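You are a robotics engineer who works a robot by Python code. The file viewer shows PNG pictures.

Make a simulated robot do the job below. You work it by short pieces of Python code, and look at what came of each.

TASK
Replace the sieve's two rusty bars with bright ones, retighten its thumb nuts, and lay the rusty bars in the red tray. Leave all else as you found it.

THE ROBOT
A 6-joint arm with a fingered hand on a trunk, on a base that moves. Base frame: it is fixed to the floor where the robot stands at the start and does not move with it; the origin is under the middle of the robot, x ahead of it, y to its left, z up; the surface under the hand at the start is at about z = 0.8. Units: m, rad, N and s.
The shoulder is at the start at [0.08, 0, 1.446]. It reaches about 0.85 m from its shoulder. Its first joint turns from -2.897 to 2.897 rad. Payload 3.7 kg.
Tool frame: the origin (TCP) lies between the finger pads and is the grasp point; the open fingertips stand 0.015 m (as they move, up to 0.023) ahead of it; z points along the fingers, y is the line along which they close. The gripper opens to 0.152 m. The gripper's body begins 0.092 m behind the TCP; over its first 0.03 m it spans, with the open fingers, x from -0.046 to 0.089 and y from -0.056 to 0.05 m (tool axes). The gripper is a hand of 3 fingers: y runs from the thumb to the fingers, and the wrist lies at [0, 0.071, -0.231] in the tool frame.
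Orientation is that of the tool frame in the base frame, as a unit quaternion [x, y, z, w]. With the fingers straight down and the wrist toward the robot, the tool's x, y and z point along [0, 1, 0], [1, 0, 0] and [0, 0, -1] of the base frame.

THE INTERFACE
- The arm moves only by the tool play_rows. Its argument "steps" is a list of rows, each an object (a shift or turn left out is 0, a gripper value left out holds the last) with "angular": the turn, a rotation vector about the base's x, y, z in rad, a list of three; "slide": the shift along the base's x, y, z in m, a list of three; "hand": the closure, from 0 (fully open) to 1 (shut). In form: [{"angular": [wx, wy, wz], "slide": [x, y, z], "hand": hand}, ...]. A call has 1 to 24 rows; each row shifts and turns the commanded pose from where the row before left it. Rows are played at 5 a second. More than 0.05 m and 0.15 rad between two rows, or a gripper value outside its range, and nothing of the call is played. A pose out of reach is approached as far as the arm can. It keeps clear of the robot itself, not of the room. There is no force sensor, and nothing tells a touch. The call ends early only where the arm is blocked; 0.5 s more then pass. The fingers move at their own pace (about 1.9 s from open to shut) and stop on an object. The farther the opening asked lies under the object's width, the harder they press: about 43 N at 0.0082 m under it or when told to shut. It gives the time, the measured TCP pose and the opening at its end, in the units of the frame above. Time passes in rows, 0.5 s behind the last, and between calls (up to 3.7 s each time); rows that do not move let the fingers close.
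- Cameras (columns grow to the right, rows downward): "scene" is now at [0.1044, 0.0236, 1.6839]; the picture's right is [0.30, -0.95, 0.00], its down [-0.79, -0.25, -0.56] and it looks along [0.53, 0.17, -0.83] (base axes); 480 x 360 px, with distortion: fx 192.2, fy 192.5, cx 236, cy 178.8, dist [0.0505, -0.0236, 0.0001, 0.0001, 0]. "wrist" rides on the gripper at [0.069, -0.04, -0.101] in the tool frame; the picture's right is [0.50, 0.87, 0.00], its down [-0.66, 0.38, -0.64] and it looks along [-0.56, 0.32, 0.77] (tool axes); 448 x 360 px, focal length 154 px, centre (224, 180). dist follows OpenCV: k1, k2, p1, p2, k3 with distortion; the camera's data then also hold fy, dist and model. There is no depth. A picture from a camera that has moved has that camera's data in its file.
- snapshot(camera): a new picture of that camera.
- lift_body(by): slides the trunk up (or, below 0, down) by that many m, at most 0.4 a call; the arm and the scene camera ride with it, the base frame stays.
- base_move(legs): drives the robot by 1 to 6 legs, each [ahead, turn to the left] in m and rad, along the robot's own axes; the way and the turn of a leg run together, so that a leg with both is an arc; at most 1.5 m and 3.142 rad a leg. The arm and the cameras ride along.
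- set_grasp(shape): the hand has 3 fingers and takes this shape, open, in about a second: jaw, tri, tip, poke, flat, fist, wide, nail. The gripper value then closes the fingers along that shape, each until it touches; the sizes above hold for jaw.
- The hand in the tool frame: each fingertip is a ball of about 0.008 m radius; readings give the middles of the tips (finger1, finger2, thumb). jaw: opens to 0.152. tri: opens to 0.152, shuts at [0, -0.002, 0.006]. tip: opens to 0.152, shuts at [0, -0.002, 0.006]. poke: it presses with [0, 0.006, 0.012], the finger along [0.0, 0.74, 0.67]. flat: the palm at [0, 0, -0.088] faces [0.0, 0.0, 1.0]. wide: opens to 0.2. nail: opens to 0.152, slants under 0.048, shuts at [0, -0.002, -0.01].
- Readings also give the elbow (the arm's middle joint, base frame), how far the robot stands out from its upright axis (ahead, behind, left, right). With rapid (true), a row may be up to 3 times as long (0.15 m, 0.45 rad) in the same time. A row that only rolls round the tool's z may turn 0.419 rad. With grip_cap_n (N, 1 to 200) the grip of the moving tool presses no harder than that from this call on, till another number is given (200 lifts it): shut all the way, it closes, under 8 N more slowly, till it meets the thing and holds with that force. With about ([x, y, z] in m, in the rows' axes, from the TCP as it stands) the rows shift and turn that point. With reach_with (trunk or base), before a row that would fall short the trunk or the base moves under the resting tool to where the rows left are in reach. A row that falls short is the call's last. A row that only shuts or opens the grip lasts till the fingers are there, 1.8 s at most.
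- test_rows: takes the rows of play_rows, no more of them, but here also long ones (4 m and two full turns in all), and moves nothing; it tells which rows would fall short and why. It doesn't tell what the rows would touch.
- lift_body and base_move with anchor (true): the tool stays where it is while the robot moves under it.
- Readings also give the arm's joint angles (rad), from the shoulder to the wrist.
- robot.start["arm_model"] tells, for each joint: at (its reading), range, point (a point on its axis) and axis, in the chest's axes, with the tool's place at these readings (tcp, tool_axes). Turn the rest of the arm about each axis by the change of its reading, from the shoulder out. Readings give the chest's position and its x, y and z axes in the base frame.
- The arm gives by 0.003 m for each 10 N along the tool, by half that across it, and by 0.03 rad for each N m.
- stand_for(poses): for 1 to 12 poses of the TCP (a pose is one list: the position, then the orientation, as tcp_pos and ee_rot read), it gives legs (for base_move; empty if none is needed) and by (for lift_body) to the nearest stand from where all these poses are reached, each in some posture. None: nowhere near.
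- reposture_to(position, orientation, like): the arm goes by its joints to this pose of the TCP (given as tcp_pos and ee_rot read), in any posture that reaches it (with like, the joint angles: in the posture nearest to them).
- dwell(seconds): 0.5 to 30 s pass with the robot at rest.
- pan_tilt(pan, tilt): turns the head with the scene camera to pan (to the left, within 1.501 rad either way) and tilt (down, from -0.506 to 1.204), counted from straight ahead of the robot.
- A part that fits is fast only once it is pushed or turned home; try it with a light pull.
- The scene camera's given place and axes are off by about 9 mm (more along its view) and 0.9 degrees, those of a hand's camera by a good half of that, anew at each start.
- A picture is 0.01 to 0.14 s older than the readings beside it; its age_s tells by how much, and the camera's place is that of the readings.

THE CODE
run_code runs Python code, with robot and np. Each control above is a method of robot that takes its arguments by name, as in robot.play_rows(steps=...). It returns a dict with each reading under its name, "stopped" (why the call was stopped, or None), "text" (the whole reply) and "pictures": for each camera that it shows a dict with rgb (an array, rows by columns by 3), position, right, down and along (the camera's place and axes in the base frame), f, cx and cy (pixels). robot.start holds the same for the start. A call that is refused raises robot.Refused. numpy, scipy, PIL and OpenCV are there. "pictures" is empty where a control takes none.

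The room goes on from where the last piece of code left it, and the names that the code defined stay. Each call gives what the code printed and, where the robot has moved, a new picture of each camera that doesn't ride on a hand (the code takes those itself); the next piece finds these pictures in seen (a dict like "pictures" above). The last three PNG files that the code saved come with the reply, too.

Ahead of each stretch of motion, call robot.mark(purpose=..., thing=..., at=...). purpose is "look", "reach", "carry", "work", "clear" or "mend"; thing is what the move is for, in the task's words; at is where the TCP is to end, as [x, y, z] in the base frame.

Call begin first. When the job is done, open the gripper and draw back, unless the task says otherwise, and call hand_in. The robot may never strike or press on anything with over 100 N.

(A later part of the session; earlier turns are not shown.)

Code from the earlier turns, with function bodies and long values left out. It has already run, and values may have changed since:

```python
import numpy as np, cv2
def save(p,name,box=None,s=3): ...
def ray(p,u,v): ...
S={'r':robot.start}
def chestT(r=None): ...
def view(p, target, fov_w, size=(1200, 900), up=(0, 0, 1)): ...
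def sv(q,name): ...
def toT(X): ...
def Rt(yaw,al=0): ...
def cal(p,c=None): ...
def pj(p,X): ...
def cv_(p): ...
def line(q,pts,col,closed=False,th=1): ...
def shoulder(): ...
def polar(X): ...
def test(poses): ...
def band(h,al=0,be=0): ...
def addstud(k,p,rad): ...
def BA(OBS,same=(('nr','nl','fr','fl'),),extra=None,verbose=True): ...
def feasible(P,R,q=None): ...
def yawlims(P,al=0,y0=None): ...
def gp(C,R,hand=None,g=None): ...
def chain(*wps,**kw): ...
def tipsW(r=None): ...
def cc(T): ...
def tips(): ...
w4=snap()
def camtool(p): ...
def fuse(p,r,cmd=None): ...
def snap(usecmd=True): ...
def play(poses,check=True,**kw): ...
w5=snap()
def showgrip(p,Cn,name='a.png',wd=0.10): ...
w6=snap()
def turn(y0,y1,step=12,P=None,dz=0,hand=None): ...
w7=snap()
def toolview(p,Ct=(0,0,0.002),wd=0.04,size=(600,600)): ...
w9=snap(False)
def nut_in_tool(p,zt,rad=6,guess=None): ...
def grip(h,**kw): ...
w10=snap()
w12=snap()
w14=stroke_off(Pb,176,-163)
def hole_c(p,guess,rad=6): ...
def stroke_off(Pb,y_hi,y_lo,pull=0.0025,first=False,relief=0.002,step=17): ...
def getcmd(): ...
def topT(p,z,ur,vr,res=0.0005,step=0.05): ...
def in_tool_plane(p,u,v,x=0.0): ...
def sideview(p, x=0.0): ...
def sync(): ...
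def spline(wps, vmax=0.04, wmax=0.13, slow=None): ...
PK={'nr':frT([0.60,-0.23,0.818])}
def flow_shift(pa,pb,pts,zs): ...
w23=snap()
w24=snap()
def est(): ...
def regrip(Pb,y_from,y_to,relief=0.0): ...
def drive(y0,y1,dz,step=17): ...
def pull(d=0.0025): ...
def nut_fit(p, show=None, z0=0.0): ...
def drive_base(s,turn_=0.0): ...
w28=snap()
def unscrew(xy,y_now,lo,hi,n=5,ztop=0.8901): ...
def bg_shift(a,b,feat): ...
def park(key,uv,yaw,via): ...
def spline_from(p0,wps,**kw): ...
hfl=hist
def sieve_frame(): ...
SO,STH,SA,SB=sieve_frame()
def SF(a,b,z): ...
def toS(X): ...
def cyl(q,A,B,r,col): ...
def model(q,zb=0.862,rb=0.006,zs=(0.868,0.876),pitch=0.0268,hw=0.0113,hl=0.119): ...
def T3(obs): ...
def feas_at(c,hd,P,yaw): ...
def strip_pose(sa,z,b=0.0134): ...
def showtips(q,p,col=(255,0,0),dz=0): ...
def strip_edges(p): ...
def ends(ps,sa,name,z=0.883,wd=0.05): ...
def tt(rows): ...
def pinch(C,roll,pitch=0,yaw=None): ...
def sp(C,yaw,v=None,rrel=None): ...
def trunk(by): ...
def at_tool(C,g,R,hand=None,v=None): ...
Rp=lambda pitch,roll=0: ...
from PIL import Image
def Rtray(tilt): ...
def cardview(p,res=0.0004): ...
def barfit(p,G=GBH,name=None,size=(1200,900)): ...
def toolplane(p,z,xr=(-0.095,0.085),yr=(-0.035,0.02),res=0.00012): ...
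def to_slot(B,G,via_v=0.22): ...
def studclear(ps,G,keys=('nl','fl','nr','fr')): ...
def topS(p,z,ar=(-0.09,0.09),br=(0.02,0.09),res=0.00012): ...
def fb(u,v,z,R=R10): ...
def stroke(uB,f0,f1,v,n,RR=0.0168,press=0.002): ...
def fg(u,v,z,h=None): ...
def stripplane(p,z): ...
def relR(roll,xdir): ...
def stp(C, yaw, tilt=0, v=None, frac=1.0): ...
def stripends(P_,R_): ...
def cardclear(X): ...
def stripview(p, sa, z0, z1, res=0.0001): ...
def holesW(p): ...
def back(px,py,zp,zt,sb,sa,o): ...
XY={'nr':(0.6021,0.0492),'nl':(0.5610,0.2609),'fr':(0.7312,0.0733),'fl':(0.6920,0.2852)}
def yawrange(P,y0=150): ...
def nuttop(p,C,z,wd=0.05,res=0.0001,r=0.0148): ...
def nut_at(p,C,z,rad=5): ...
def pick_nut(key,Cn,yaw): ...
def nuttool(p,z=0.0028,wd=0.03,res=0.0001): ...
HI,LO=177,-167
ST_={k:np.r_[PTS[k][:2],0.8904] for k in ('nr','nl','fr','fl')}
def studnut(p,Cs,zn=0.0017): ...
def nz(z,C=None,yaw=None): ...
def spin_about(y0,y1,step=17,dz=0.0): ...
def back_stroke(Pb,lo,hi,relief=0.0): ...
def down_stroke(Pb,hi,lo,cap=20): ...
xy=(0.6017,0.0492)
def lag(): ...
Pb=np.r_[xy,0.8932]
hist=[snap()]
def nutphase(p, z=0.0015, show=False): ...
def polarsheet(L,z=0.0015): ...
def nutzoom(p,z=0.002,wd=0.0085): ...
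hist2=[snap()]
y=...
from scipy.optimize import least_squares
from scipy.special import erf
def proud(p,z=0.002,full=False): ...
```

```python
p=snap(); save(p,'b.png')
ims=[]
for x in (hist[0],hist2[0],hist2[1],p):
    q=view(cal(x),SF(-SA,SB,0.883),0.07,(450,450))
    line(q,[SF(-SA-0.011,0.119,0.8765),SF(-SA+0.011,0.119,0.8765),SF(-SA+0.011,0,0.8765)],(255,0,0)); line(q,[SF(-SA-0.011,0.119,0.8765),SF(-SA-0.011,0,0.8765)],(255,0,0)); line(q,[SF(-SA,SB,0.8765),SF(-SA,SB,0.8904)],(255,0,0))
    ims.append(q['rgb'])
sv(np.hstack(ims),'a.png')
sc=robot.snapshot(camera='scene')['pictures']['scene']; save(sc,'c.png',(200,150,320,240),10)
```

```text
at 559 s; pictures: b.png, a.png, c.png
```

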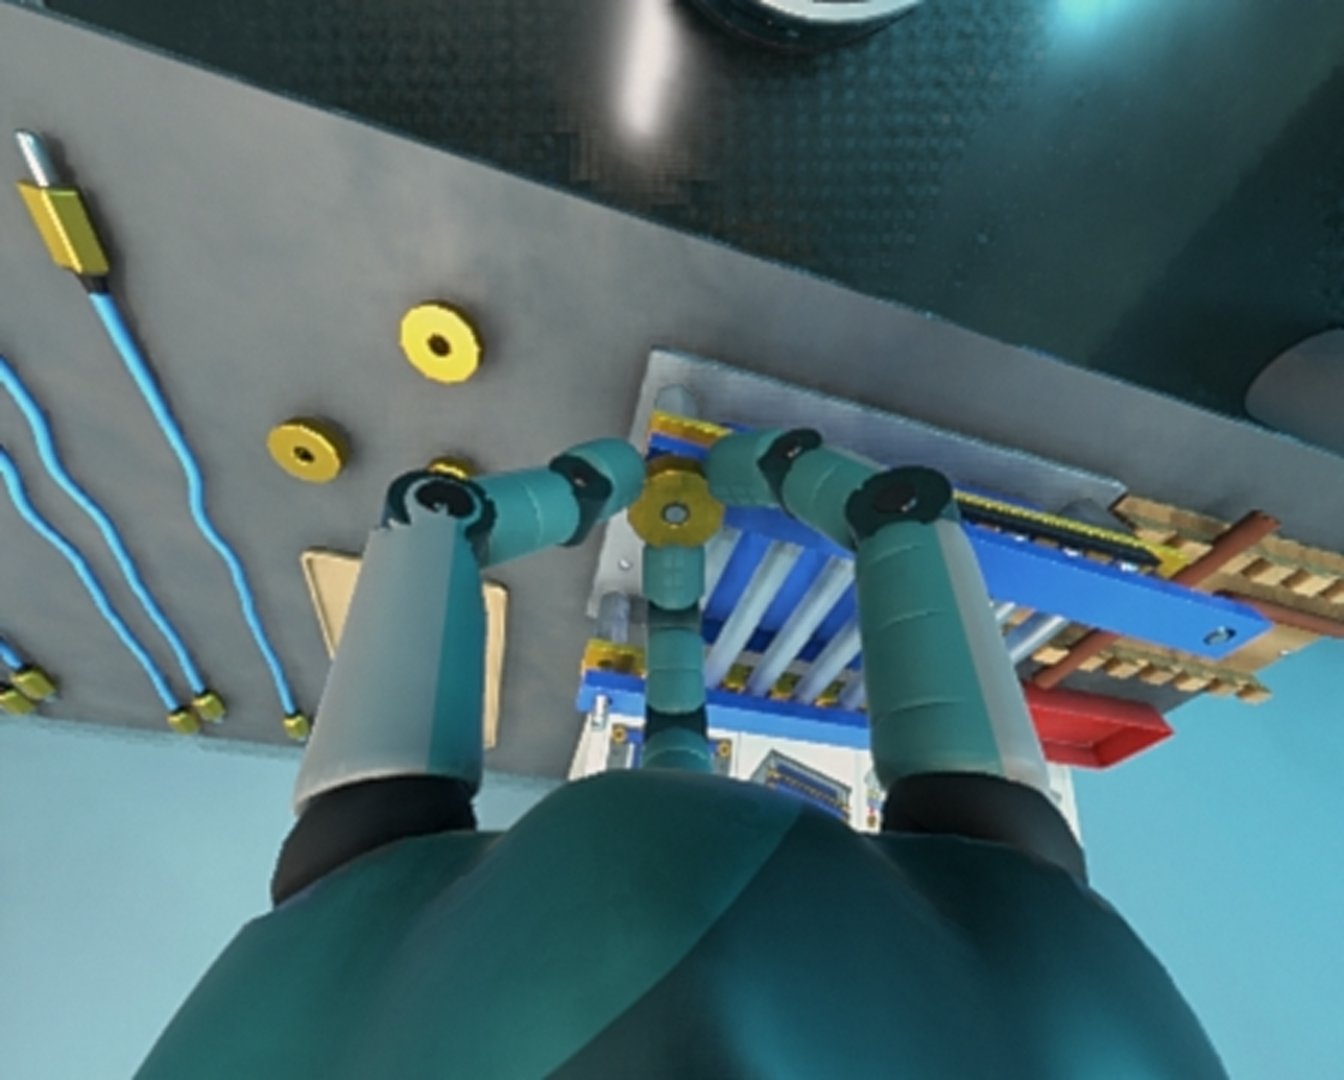

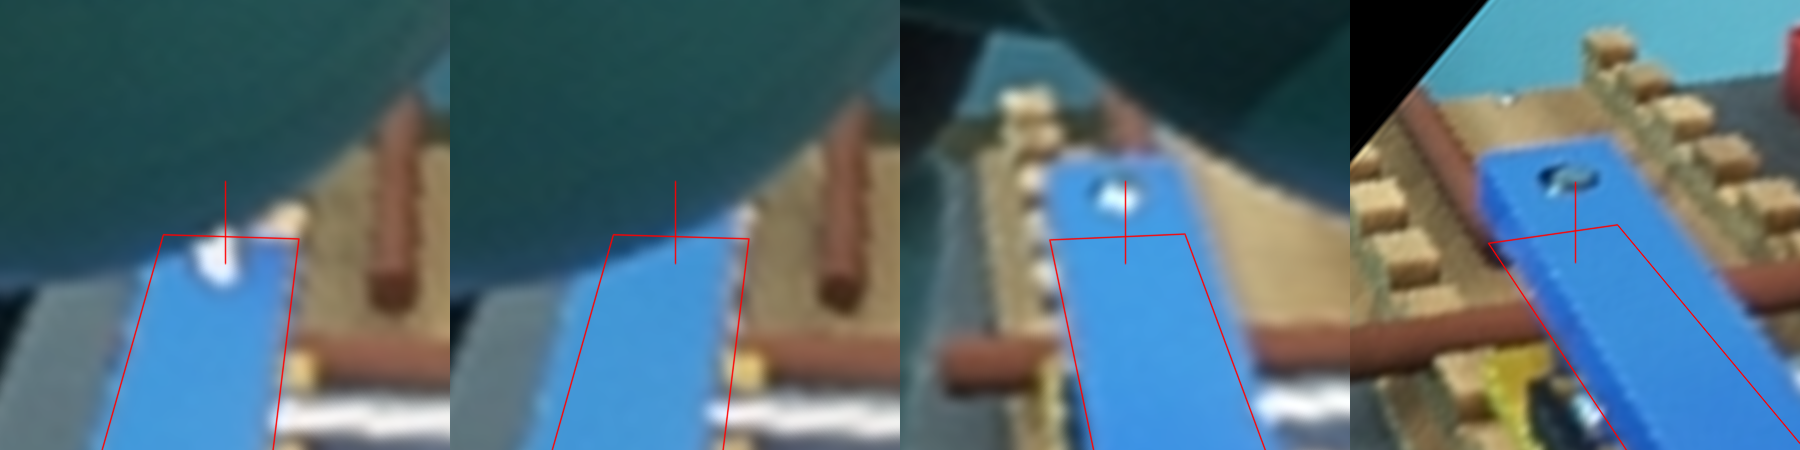

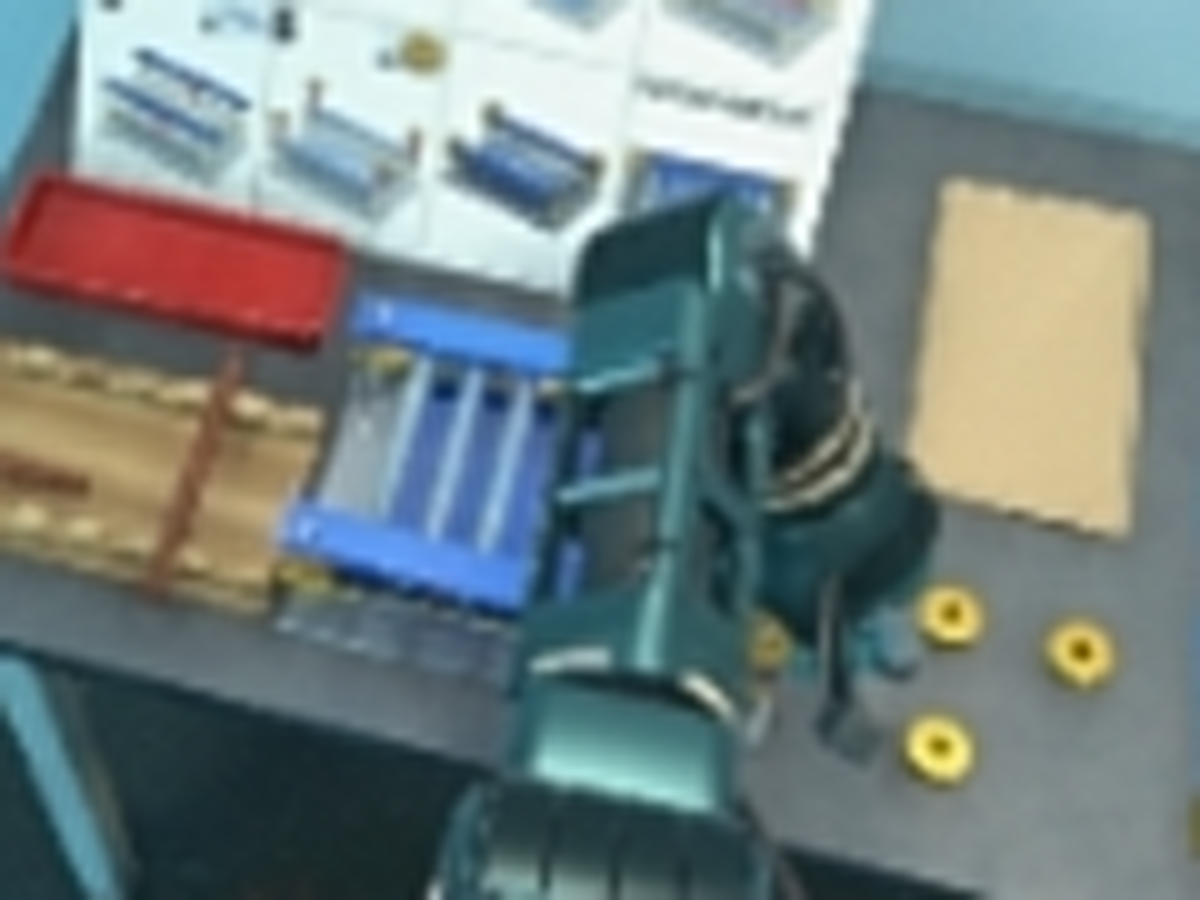

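```python
robot.mark(purpose='mend',thing='near right thumb nut',at=Pb.tolist())
play(turn(87,HI,18,P=Pb))
play([(Pb,S['R'],0.68),(Pb,Rt(HI-8),None)]+turn(HI-8,-115,21,P=Pb))
play([(Pb,S['R'],1.0)]+turn(-115,100,18,P=Pb),grip_cap_n=20)
def leftend(L,sa=-SA,sb=SB):
    ims=[]; s=np.sign(sb)
    for x in L:
        q=view(cal(x),SF(sa,sb,0.883),0.07,(600,600))
        line(q,[SF(sa-0.011,0,0.8765),SF(sa-0.011,0.119*s,0.8765),SF(sa+0.011,0.119*s,0.8765),SF(sa+0.011,0,0.8765)],(255,0,0)); line(q,[SF(sa,sb,0.8765),SF(sa,sb,0.8904)],(255,0,0))
        ims.append(q['rgb'])
    return np.hstack(ims)
p1=snap(); print(proud(p1)); sv(leftend([hist[1],p,p1]),'a.png')
```

```text
t 560.4 P [0.6029 0.0487 0.8931] yaw 177.2 z [-0.003 -0.006 -1.   ] w 0.0255 stopped None q [0.049, 0.136, 0.0, 1.501, -0.124, -0.949, -2.953] chest [0.1098, 0.0047, 1.4754]
  dev mm [ 1.2 -0.5 -0.1] deg [-0.32  0.17  0.16]
t 565.1 P [0.6008 0.0509 0.8942] yaw -115.4 z [-0.007  0.006 -1.   ] w 0.0501 stopped None q [0.239, 0.262, 0.0, 1.325, 0.668, -1.365, 1.859] chest [0.1103, 0.007, 1.4743]
  dev mm [-0.9  1.7  1. ] deg [ 0.32  0.4  -0.41]
t 569.2 P [0.6005 0.0474 0.893 ] yaw 100.2 z [-0.001 -0.006 -1.   ] w 0.0251 stopped None q [-0.096, 0.354, 0.0, 1.183, -0.7, -1.592, -1.497] chest [0.1095, 0.0065, 1.4742]
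  dev mm [-1.2 -1.8 -0.2] deg [-0.35  0.08  0.21]
0.11
at 569 s; pictures: scene, a.png
```

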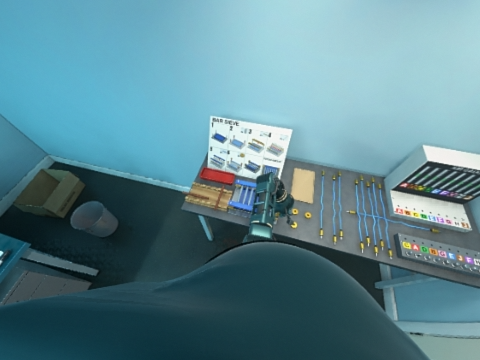

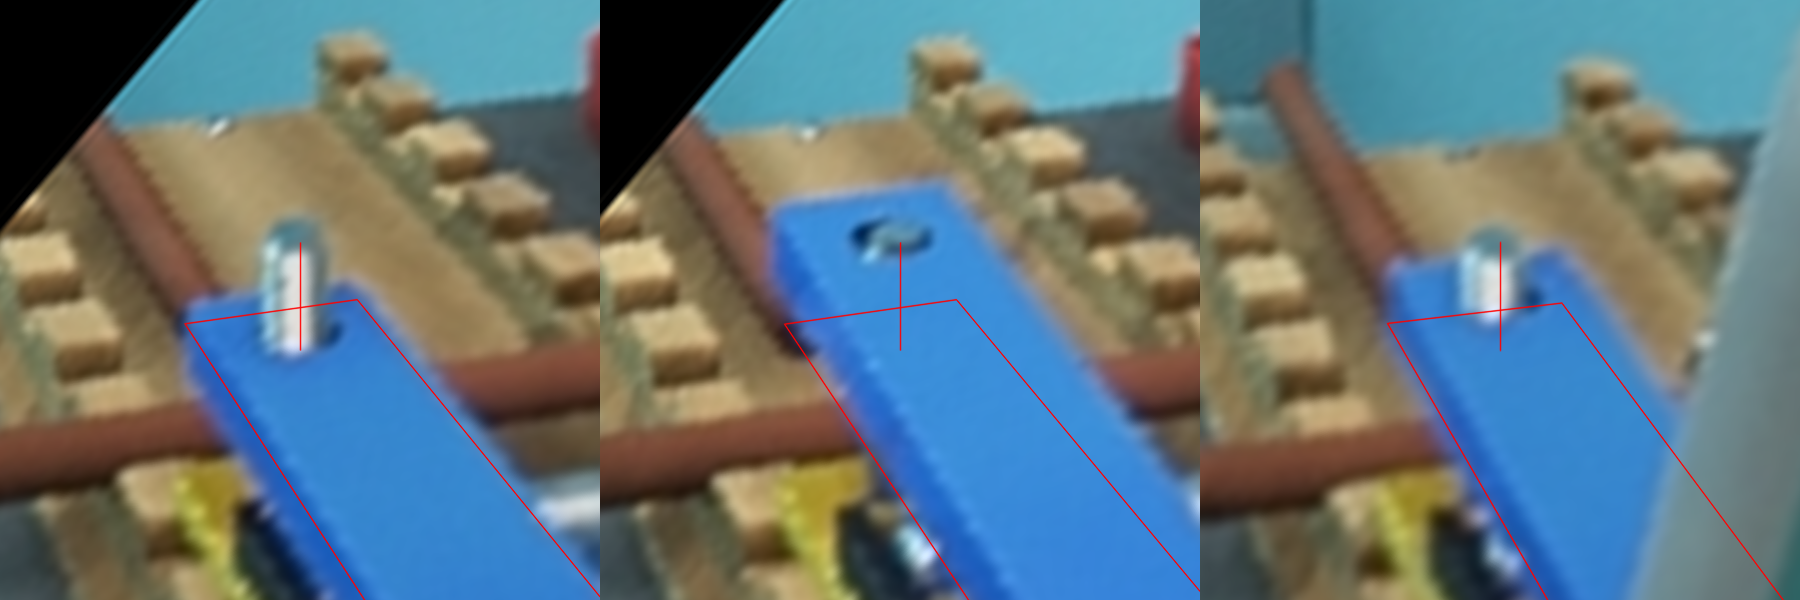

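```python
play(turn(100,150,13,P=Pb))
p2=snap(); print(proud(p2))
robot.mark(purpose='clear',thing='near right thumb nut',at=(Pb+[0,0,0.03]).tolist())
grip(0.70)
p3=snap(); sv(leftend([p1,p2,p3]),'a.png')
```

```text
t 570.5 P [0.6017 0.0474 0.8937] yaw 150.0 z [-0.002 -0.008 -1.   ] w 0.0249 stopped None q [-0.037, 0.178, 0.0, 1.445, -0.494, -1.112, -2.328] chest [0.11, 0.0058, 1.4752]
  dev mm [ 0.  -1.8  0.5] deg [-0.47  0.13  0.  ]
0.09
t 571.9 P [0.6023 0.049  0.8941] yaw 149.7 z [-0.001 -0.003 -1.   ] w 0.0454 stopped None q [-0.037, 0.178, 0.0, 1.445, -0.492, -1.114, -2.323] chest [0.1097, 0.0063, 1.4757]
  dev mm [ 0.6 -0.2  0.9] deg [-0.16  0.04 -0.25]
at 572 s; pictures: scene, a.png
```

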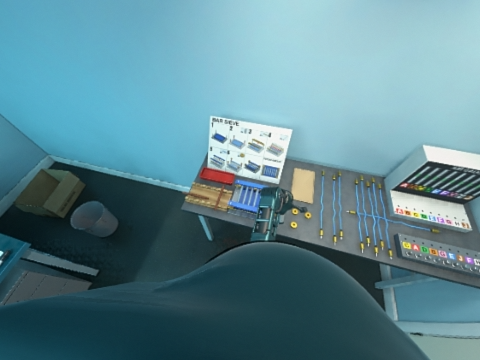

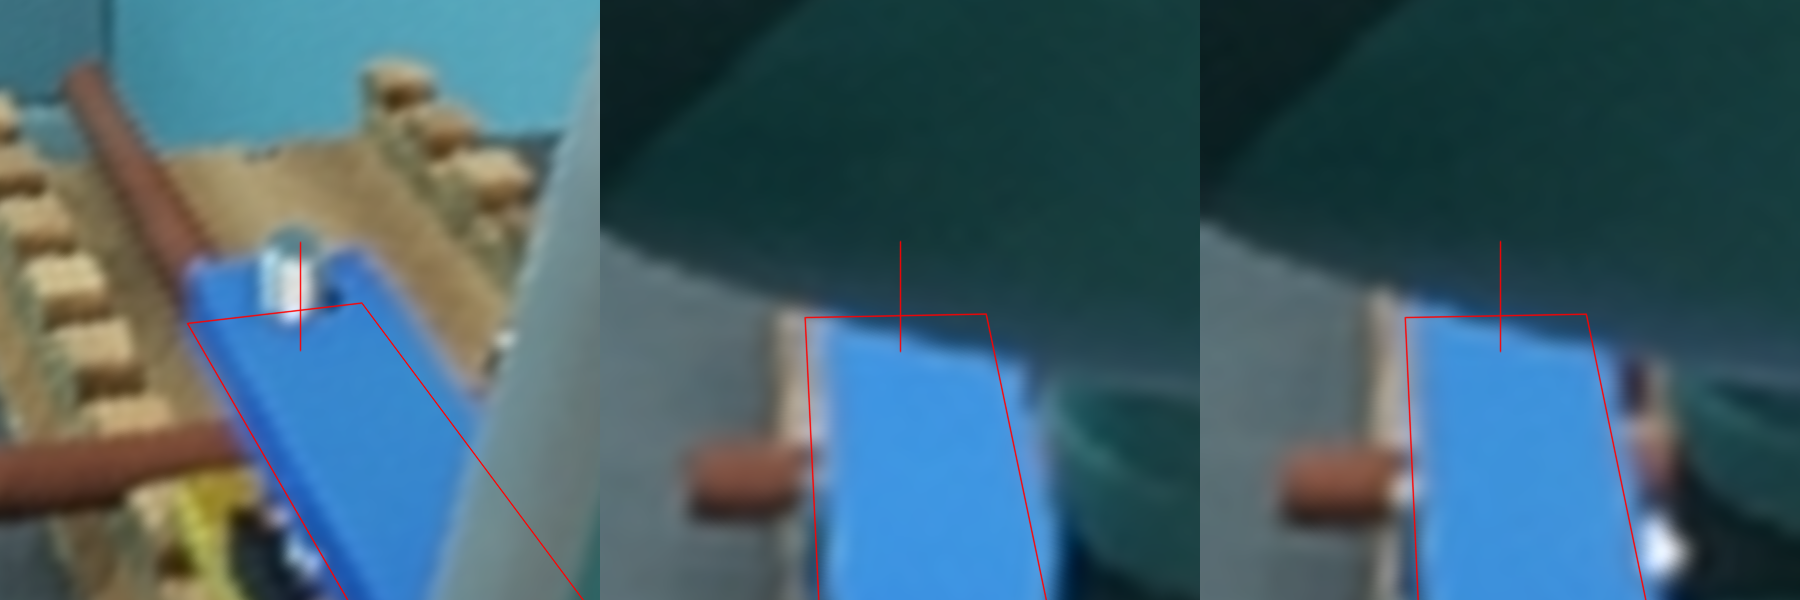

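```python
robot.mark(purpose='reach',thing='near left thumb nut',at=(PK['nl']+[0,0,0.001]).tolist())
play(spline([(Pb+[0,0,0.018],Rt(146),None,0.012),(Pb+[0.004,-0.02,0.032],Rt(132),None,0.015)]))
p4=snap(); sv(leftend([hist[1],p1,p4]),'a.png'); save(p4,'b.png')
```

```text
t 573.1 P [0.6078 0.0283 0.9254] yaw 132.2 z [ 0.003 -0.001 -1.   ] w 0.0459 stopped None q [-0.016, 0.223, 0.0, 1.503, -0.59, -1.344, -2.117] chest [0.1099, 0.0061, 1.4757]
  dev mm [ 2.1 -0.9  0.2] deg [-0.07 -0.15  0.2 ]
at 573 s; pictures: scene, a.png, b.png
```

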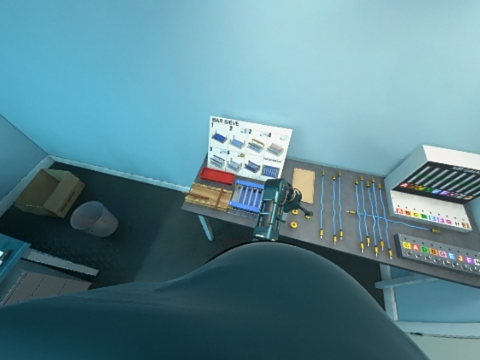

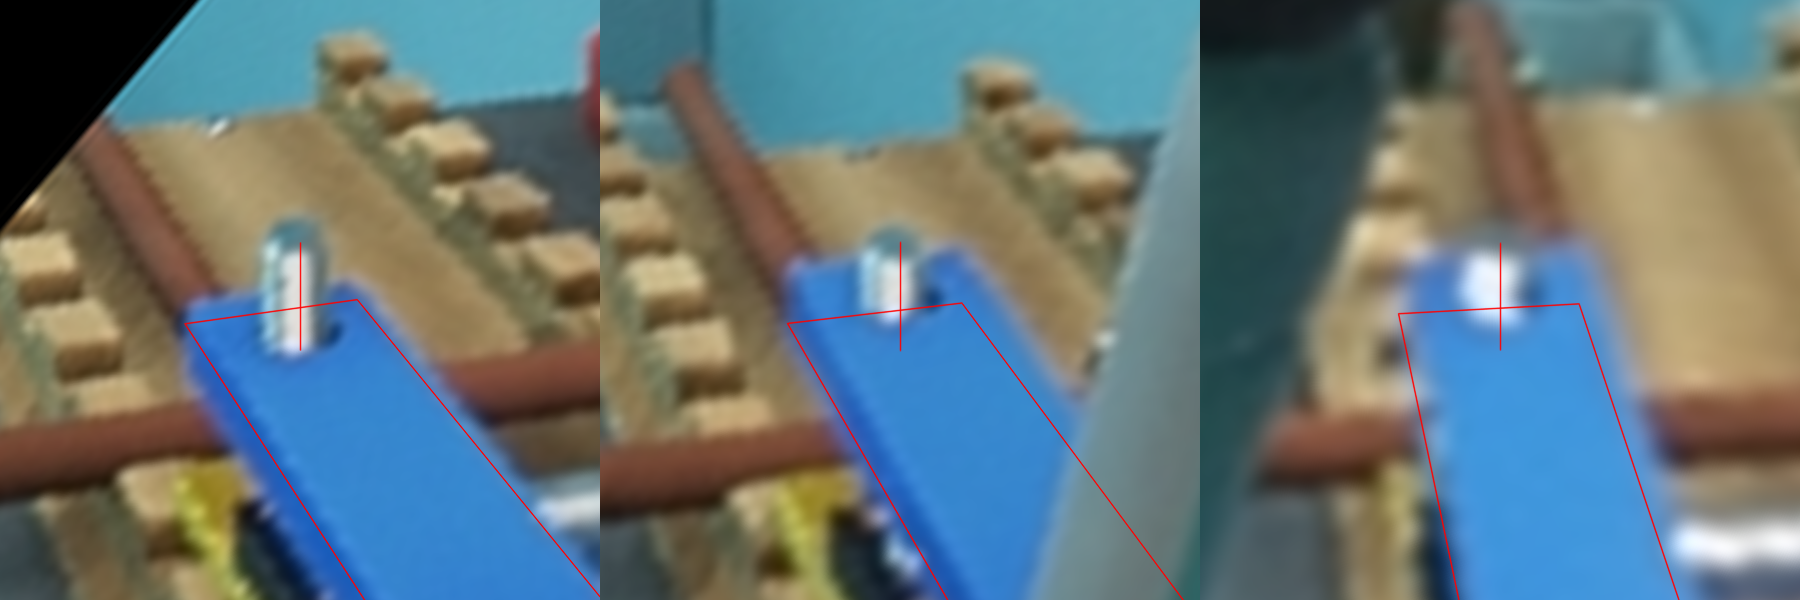

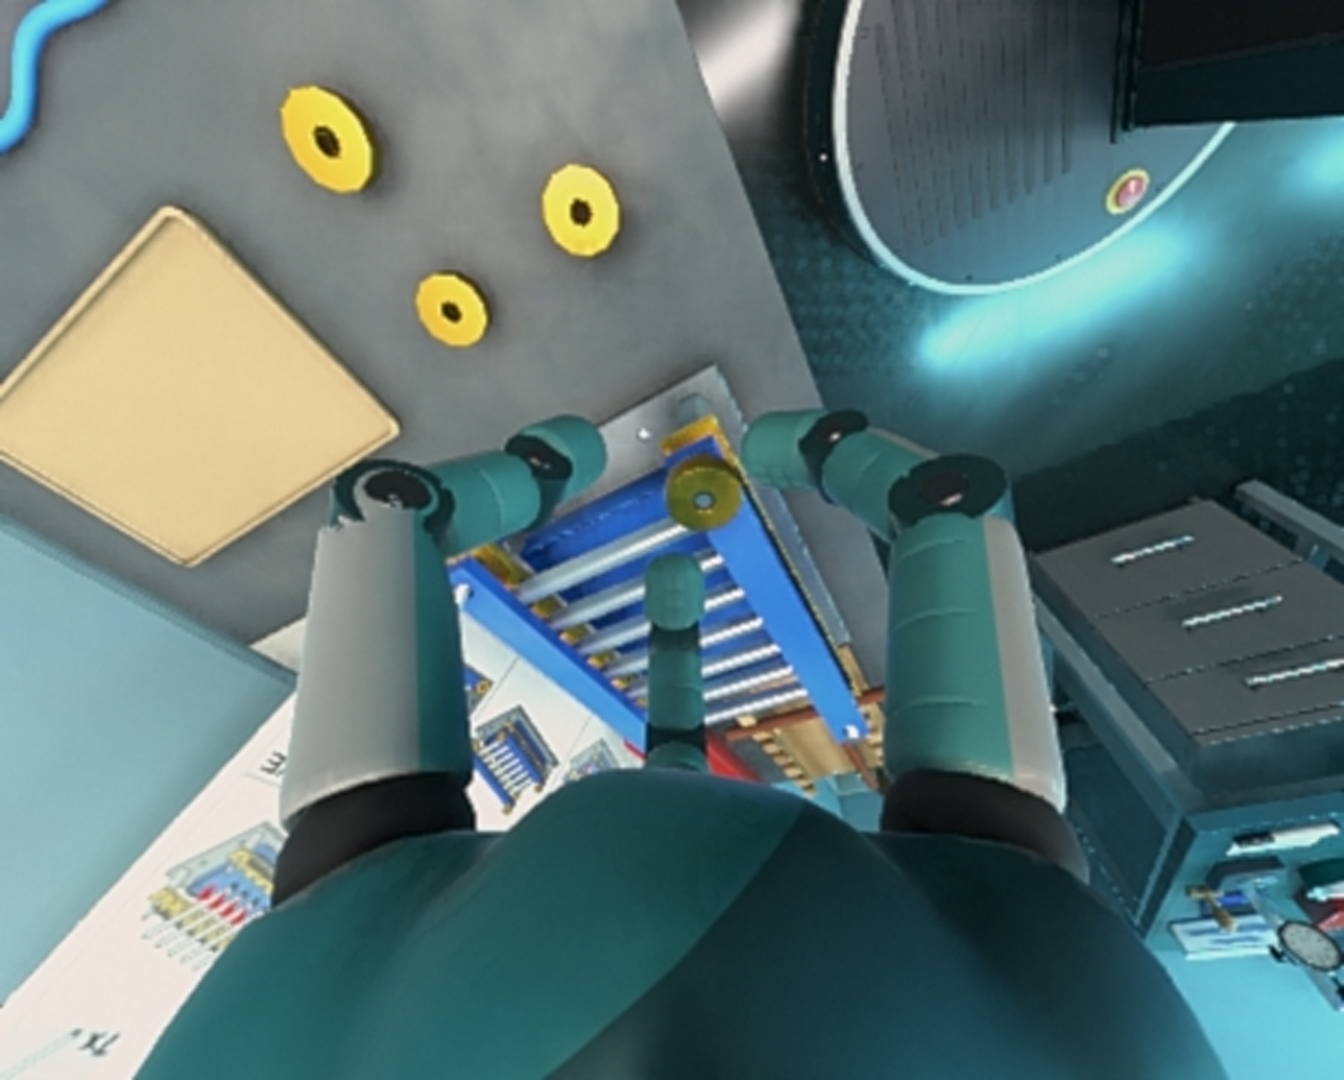

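```python
print([proud(x,full=True) for x in (p1,p2,p3)])
def proud_far(p,C):
    P,R=p['tool']; zt=(R.T@(np.array(C)-P))[2]
    q=dict(p); q['tool']=(np.array(C)-R@np.array([0,0,0.002]),R); return proud(q,full=True)
print(proud_far(p4,ST_['nr']),proud_far(w4,ST_['nr']))
Image.fromarray(np.hstack([nutzoom(x) for x in [w5,hist[1],p1,p2,p3]])).save('c.png')
Image.fromarray(polarsheet([p1,p2,p3])).save('a.png')
sv(np.hstack([view(cal(p4),SF(-SA,-SB+0.02,0.878),0.09,(900,900))['rgb'],view(cal(p4),SF(-SA,0.06,0.87),0.14,(900,900))['rgb']]),'b.png')
```

```text
[(np.float64(0.11), -0.05, array([4.34, 2.98, 0.58])), (np.float64(0.09), -0.16, array([4.26, 2.97, 0.64])), (np.float64(0.01), -0.38, array([4.21, 2.96, 0.65]))]
(np.float64(0.45), -0.23, array([4.2 , 2.95, 0.86])) (np.float64(0.07), 0.09, array([4.23, 2.86, 0.64]))
at 573 s; pictures: c.png, a.png, b.png
```

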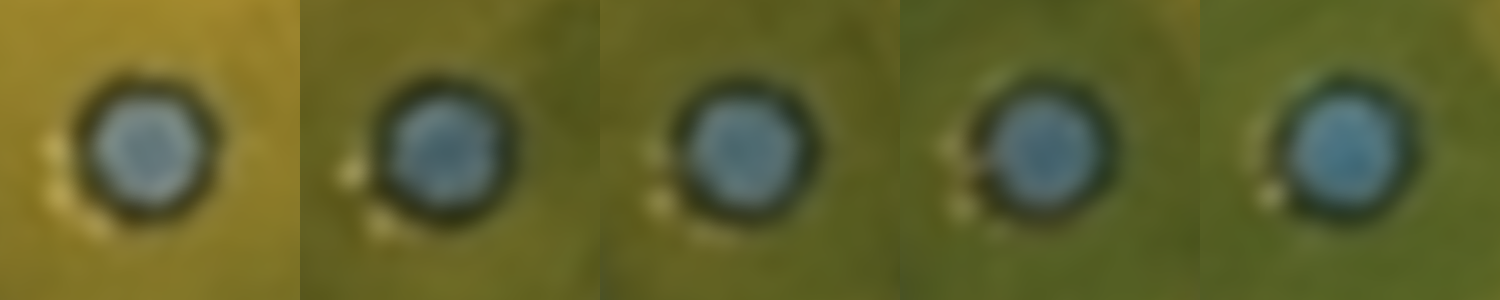

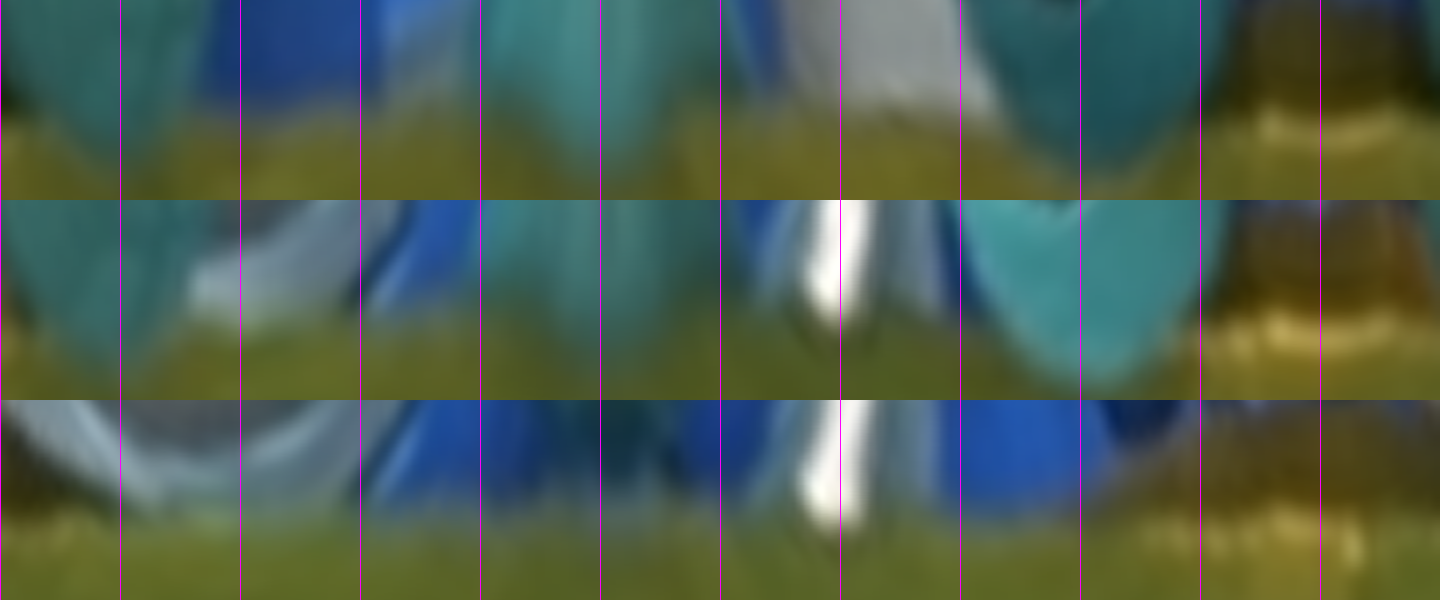

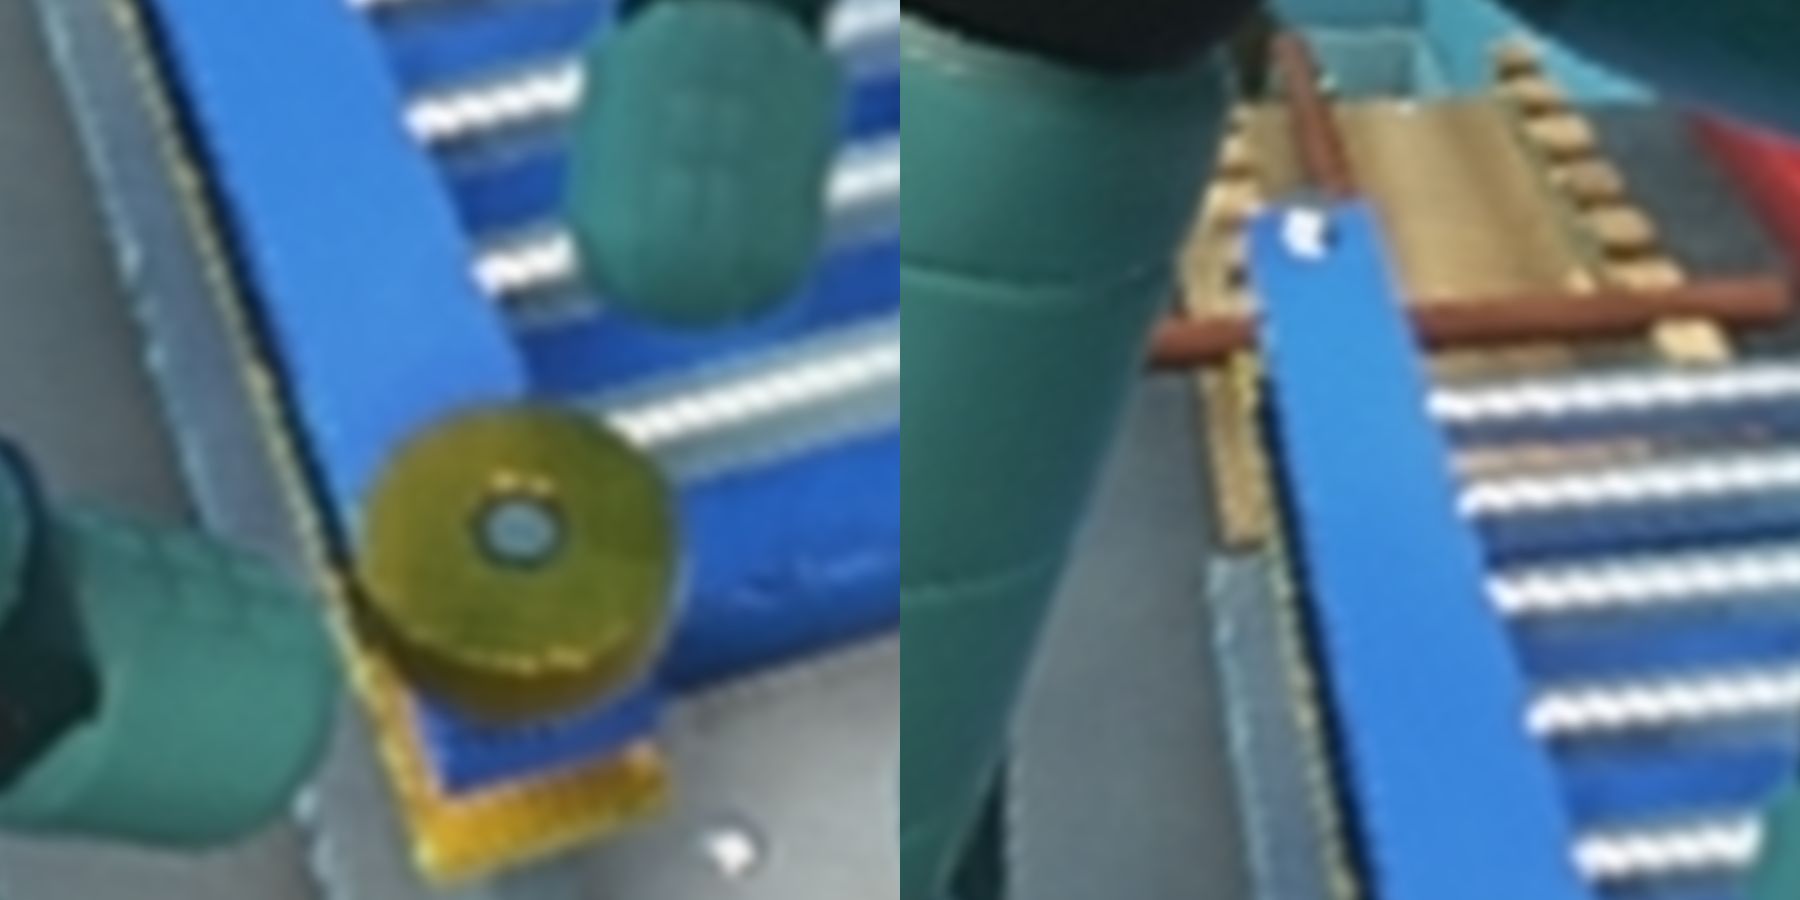

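```python
robot.mark(purpose='mend',thing='near right thumb nut',at=Pb.tolist())
Pb=np.r_[xy,0.8934]
ps=spline([(Pb+[0,0,0.016],Rt(116),0.68,0.015),(Pb,Rt(100),None,0.008)])
play(ps+turn(100,-60,21,P=Pb))
p5a=snap()
play([(Pb,S['R'],1.0)]+turn(-60,128,18,P=Pb),grip_cap_n=20)
p5=snap(); print(proud(p5a),proud(p5)); sv(leftend([hist[1],p4,p5]),'a.png')
```

```text
t 577.0 P [0.602  0.0492 0.893 ] yaw -59.9 z [ 0.001 -0.004 -1.   ] w 0.0482 stopped None q [0.218, 0.496, 0.0, 0.953, 0.583, -1.836, 1.023] chest [0.1099, 0.0066, 1.4757]
  dev mm [ 0.3  0.  -0.4] deg [-0.22 -0.06  0.13]
t 580.7 P [0.6024 0.0498 0.8931] yaw 128.1 z [-0.003 -0.003 -1.   ] w 0.0241 stopped None q [-0.08, 0.246, 0.0, 1.353, -0.648, -1.323, -1.932] chest [0.1111, 0.0071, 1.475]
  dev mm [ 0.7  0.6 -0.3] deg [-0.18  0.18  0.07]
-0.26 -0.64
at 581 s; pictures: scene, a.png
```

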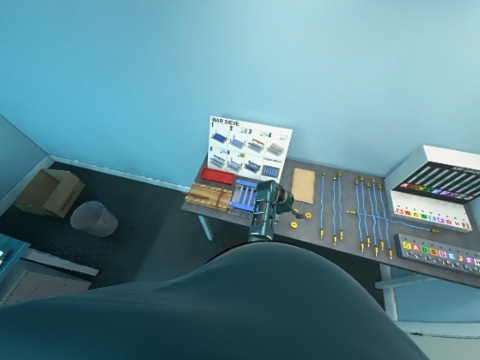

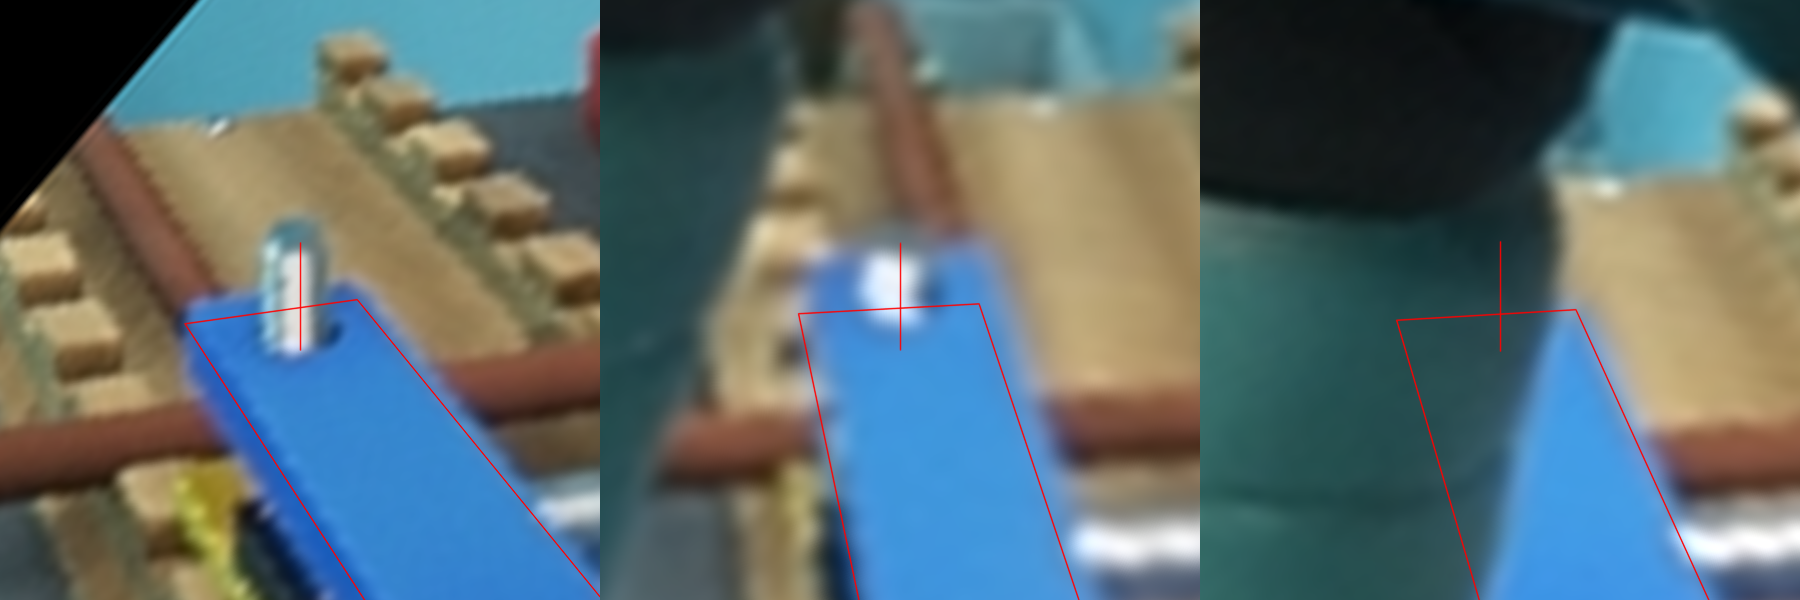

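```python
robot.mark(purpose='reach',thing='near left thumb nut',at=(PK['nl']+[0,0,0.001]).tolist())
grip(0.70)
Cn=nut_at(p4,PK['nl'],0.814,6); print(Cn-PK['nl'])
wps=[(Pb+[0,0,0.022],Rt(130),None,0.014),(Pb+[0.008,-0.045,0.03],Rt(138),None,0.03),(np.r_[Cn[:2],0.885],Rt(148),None,0.03),(np.r_[Cn[:2],0.843],Rt(150),None,0.02)]
play(spline(wps)); tips()
w96=snap(); Cn=nut_at(w96,Cn,0.814); print(Cn-PK['nl'])
Image.fromarray(nuttop(w96,Cn,0.814)).save('a.png')
def step_for(xy,rho=0.4155):
    c,Rch=chestT(); h=Rch[:2,0]/np.linalg.norm(Rch[:2,0]); d=np.array(xy)-shoulder()[:2]
    al=d@h; la=np.linalg.norm(d-al*h); return al-np.sqrt(rho**2-la**2)
print({k:round(step_for(XY[k]),4) for k in XY})
```

```text
t 582.9 P [0.6033 0.0498 0.8937] yaw 127.8 z [-0.001  0.002 -1.   ] w 0.0443 stopped None q [-0.079, 0.244, 0.0, 1.354, -0.646, -1.321, -1.927] chest [0.1115, 0.0066, 1.475]
  dev mm [1.6 0.6 0.3] deg [ 0.11  0.04 -0.19]
[-0.0012  0.0018 -0.001 ]
t 585.0 P [ 0.6204 -0.0449  0.8423] yaw 150.0 z [ 0.002 -0.003 -1.   ] w 0.0443 stopped None q [0.225, 0.251, 0.0, 1.147, -0.407, -0.791, -2.496] chest [0.1113, 0.0065, 1.475]
  dev mm [ 0.2 -1.2 -0.7] deg [-0.2  -0.11  0.  ]
tips [[0.0274, 0.0151, 0.0071], [-0.0267, 0.0156, 0.006], [0.0005, -0.0312, 0.0062]] centre tool (array([ 0.0002, -0.0001,  0.0064]), np.float64(0.03113566219775971)) world [ 0.6204 -0.0451  0.8359]
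[-0.      0.0068 -0.001 ]
{'nr': np.float64(-0.0027), 'nl': np.float64(0.0303), 'fr': np.float64(0.1283), 'fl': np.float64(0.1656)}
at 585 s; pictures: scene, a.png
```

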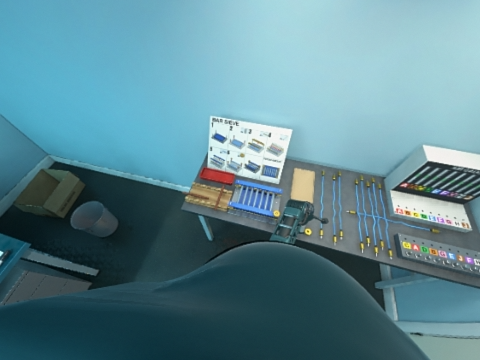

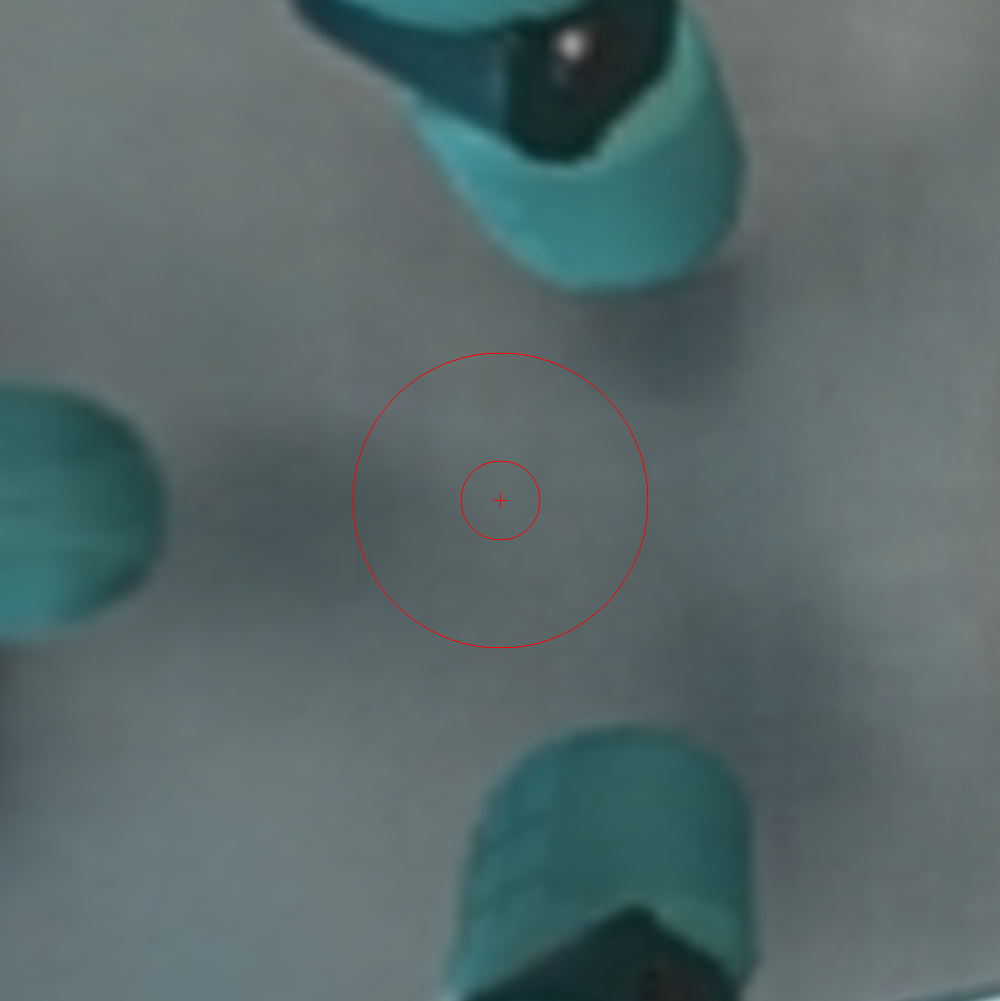

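```python
save(w96,'a.png'); sc=robot.snapshot(camera='scene')['pictures']['scene']; save(sc,'b.png',(220,160,340,260),10)
print(PK, toT(S['P']))
Image.fromarray(np.hstack([np.array(topT(cal(x),0.814,(0.53,0.75),(-0.33,-0.07),0.0004,0.02)) for x in (p4,p5a,w96)])).save('c.png')
```

```text
{'nr': array([ 0.6337, -0.1062,  0.8158]), 'nl': array([ 0.6214, -0.0454,  0.815 ]), 'fr': array([ 0.7004, -0.0927,  0.8153]), 'fl': array([ 0.6881, -0.0319,  0.8153])} [ 0.5992 -0.166   0.843 ]
at 585 s; pictures: a.png, b.png, c.png
```

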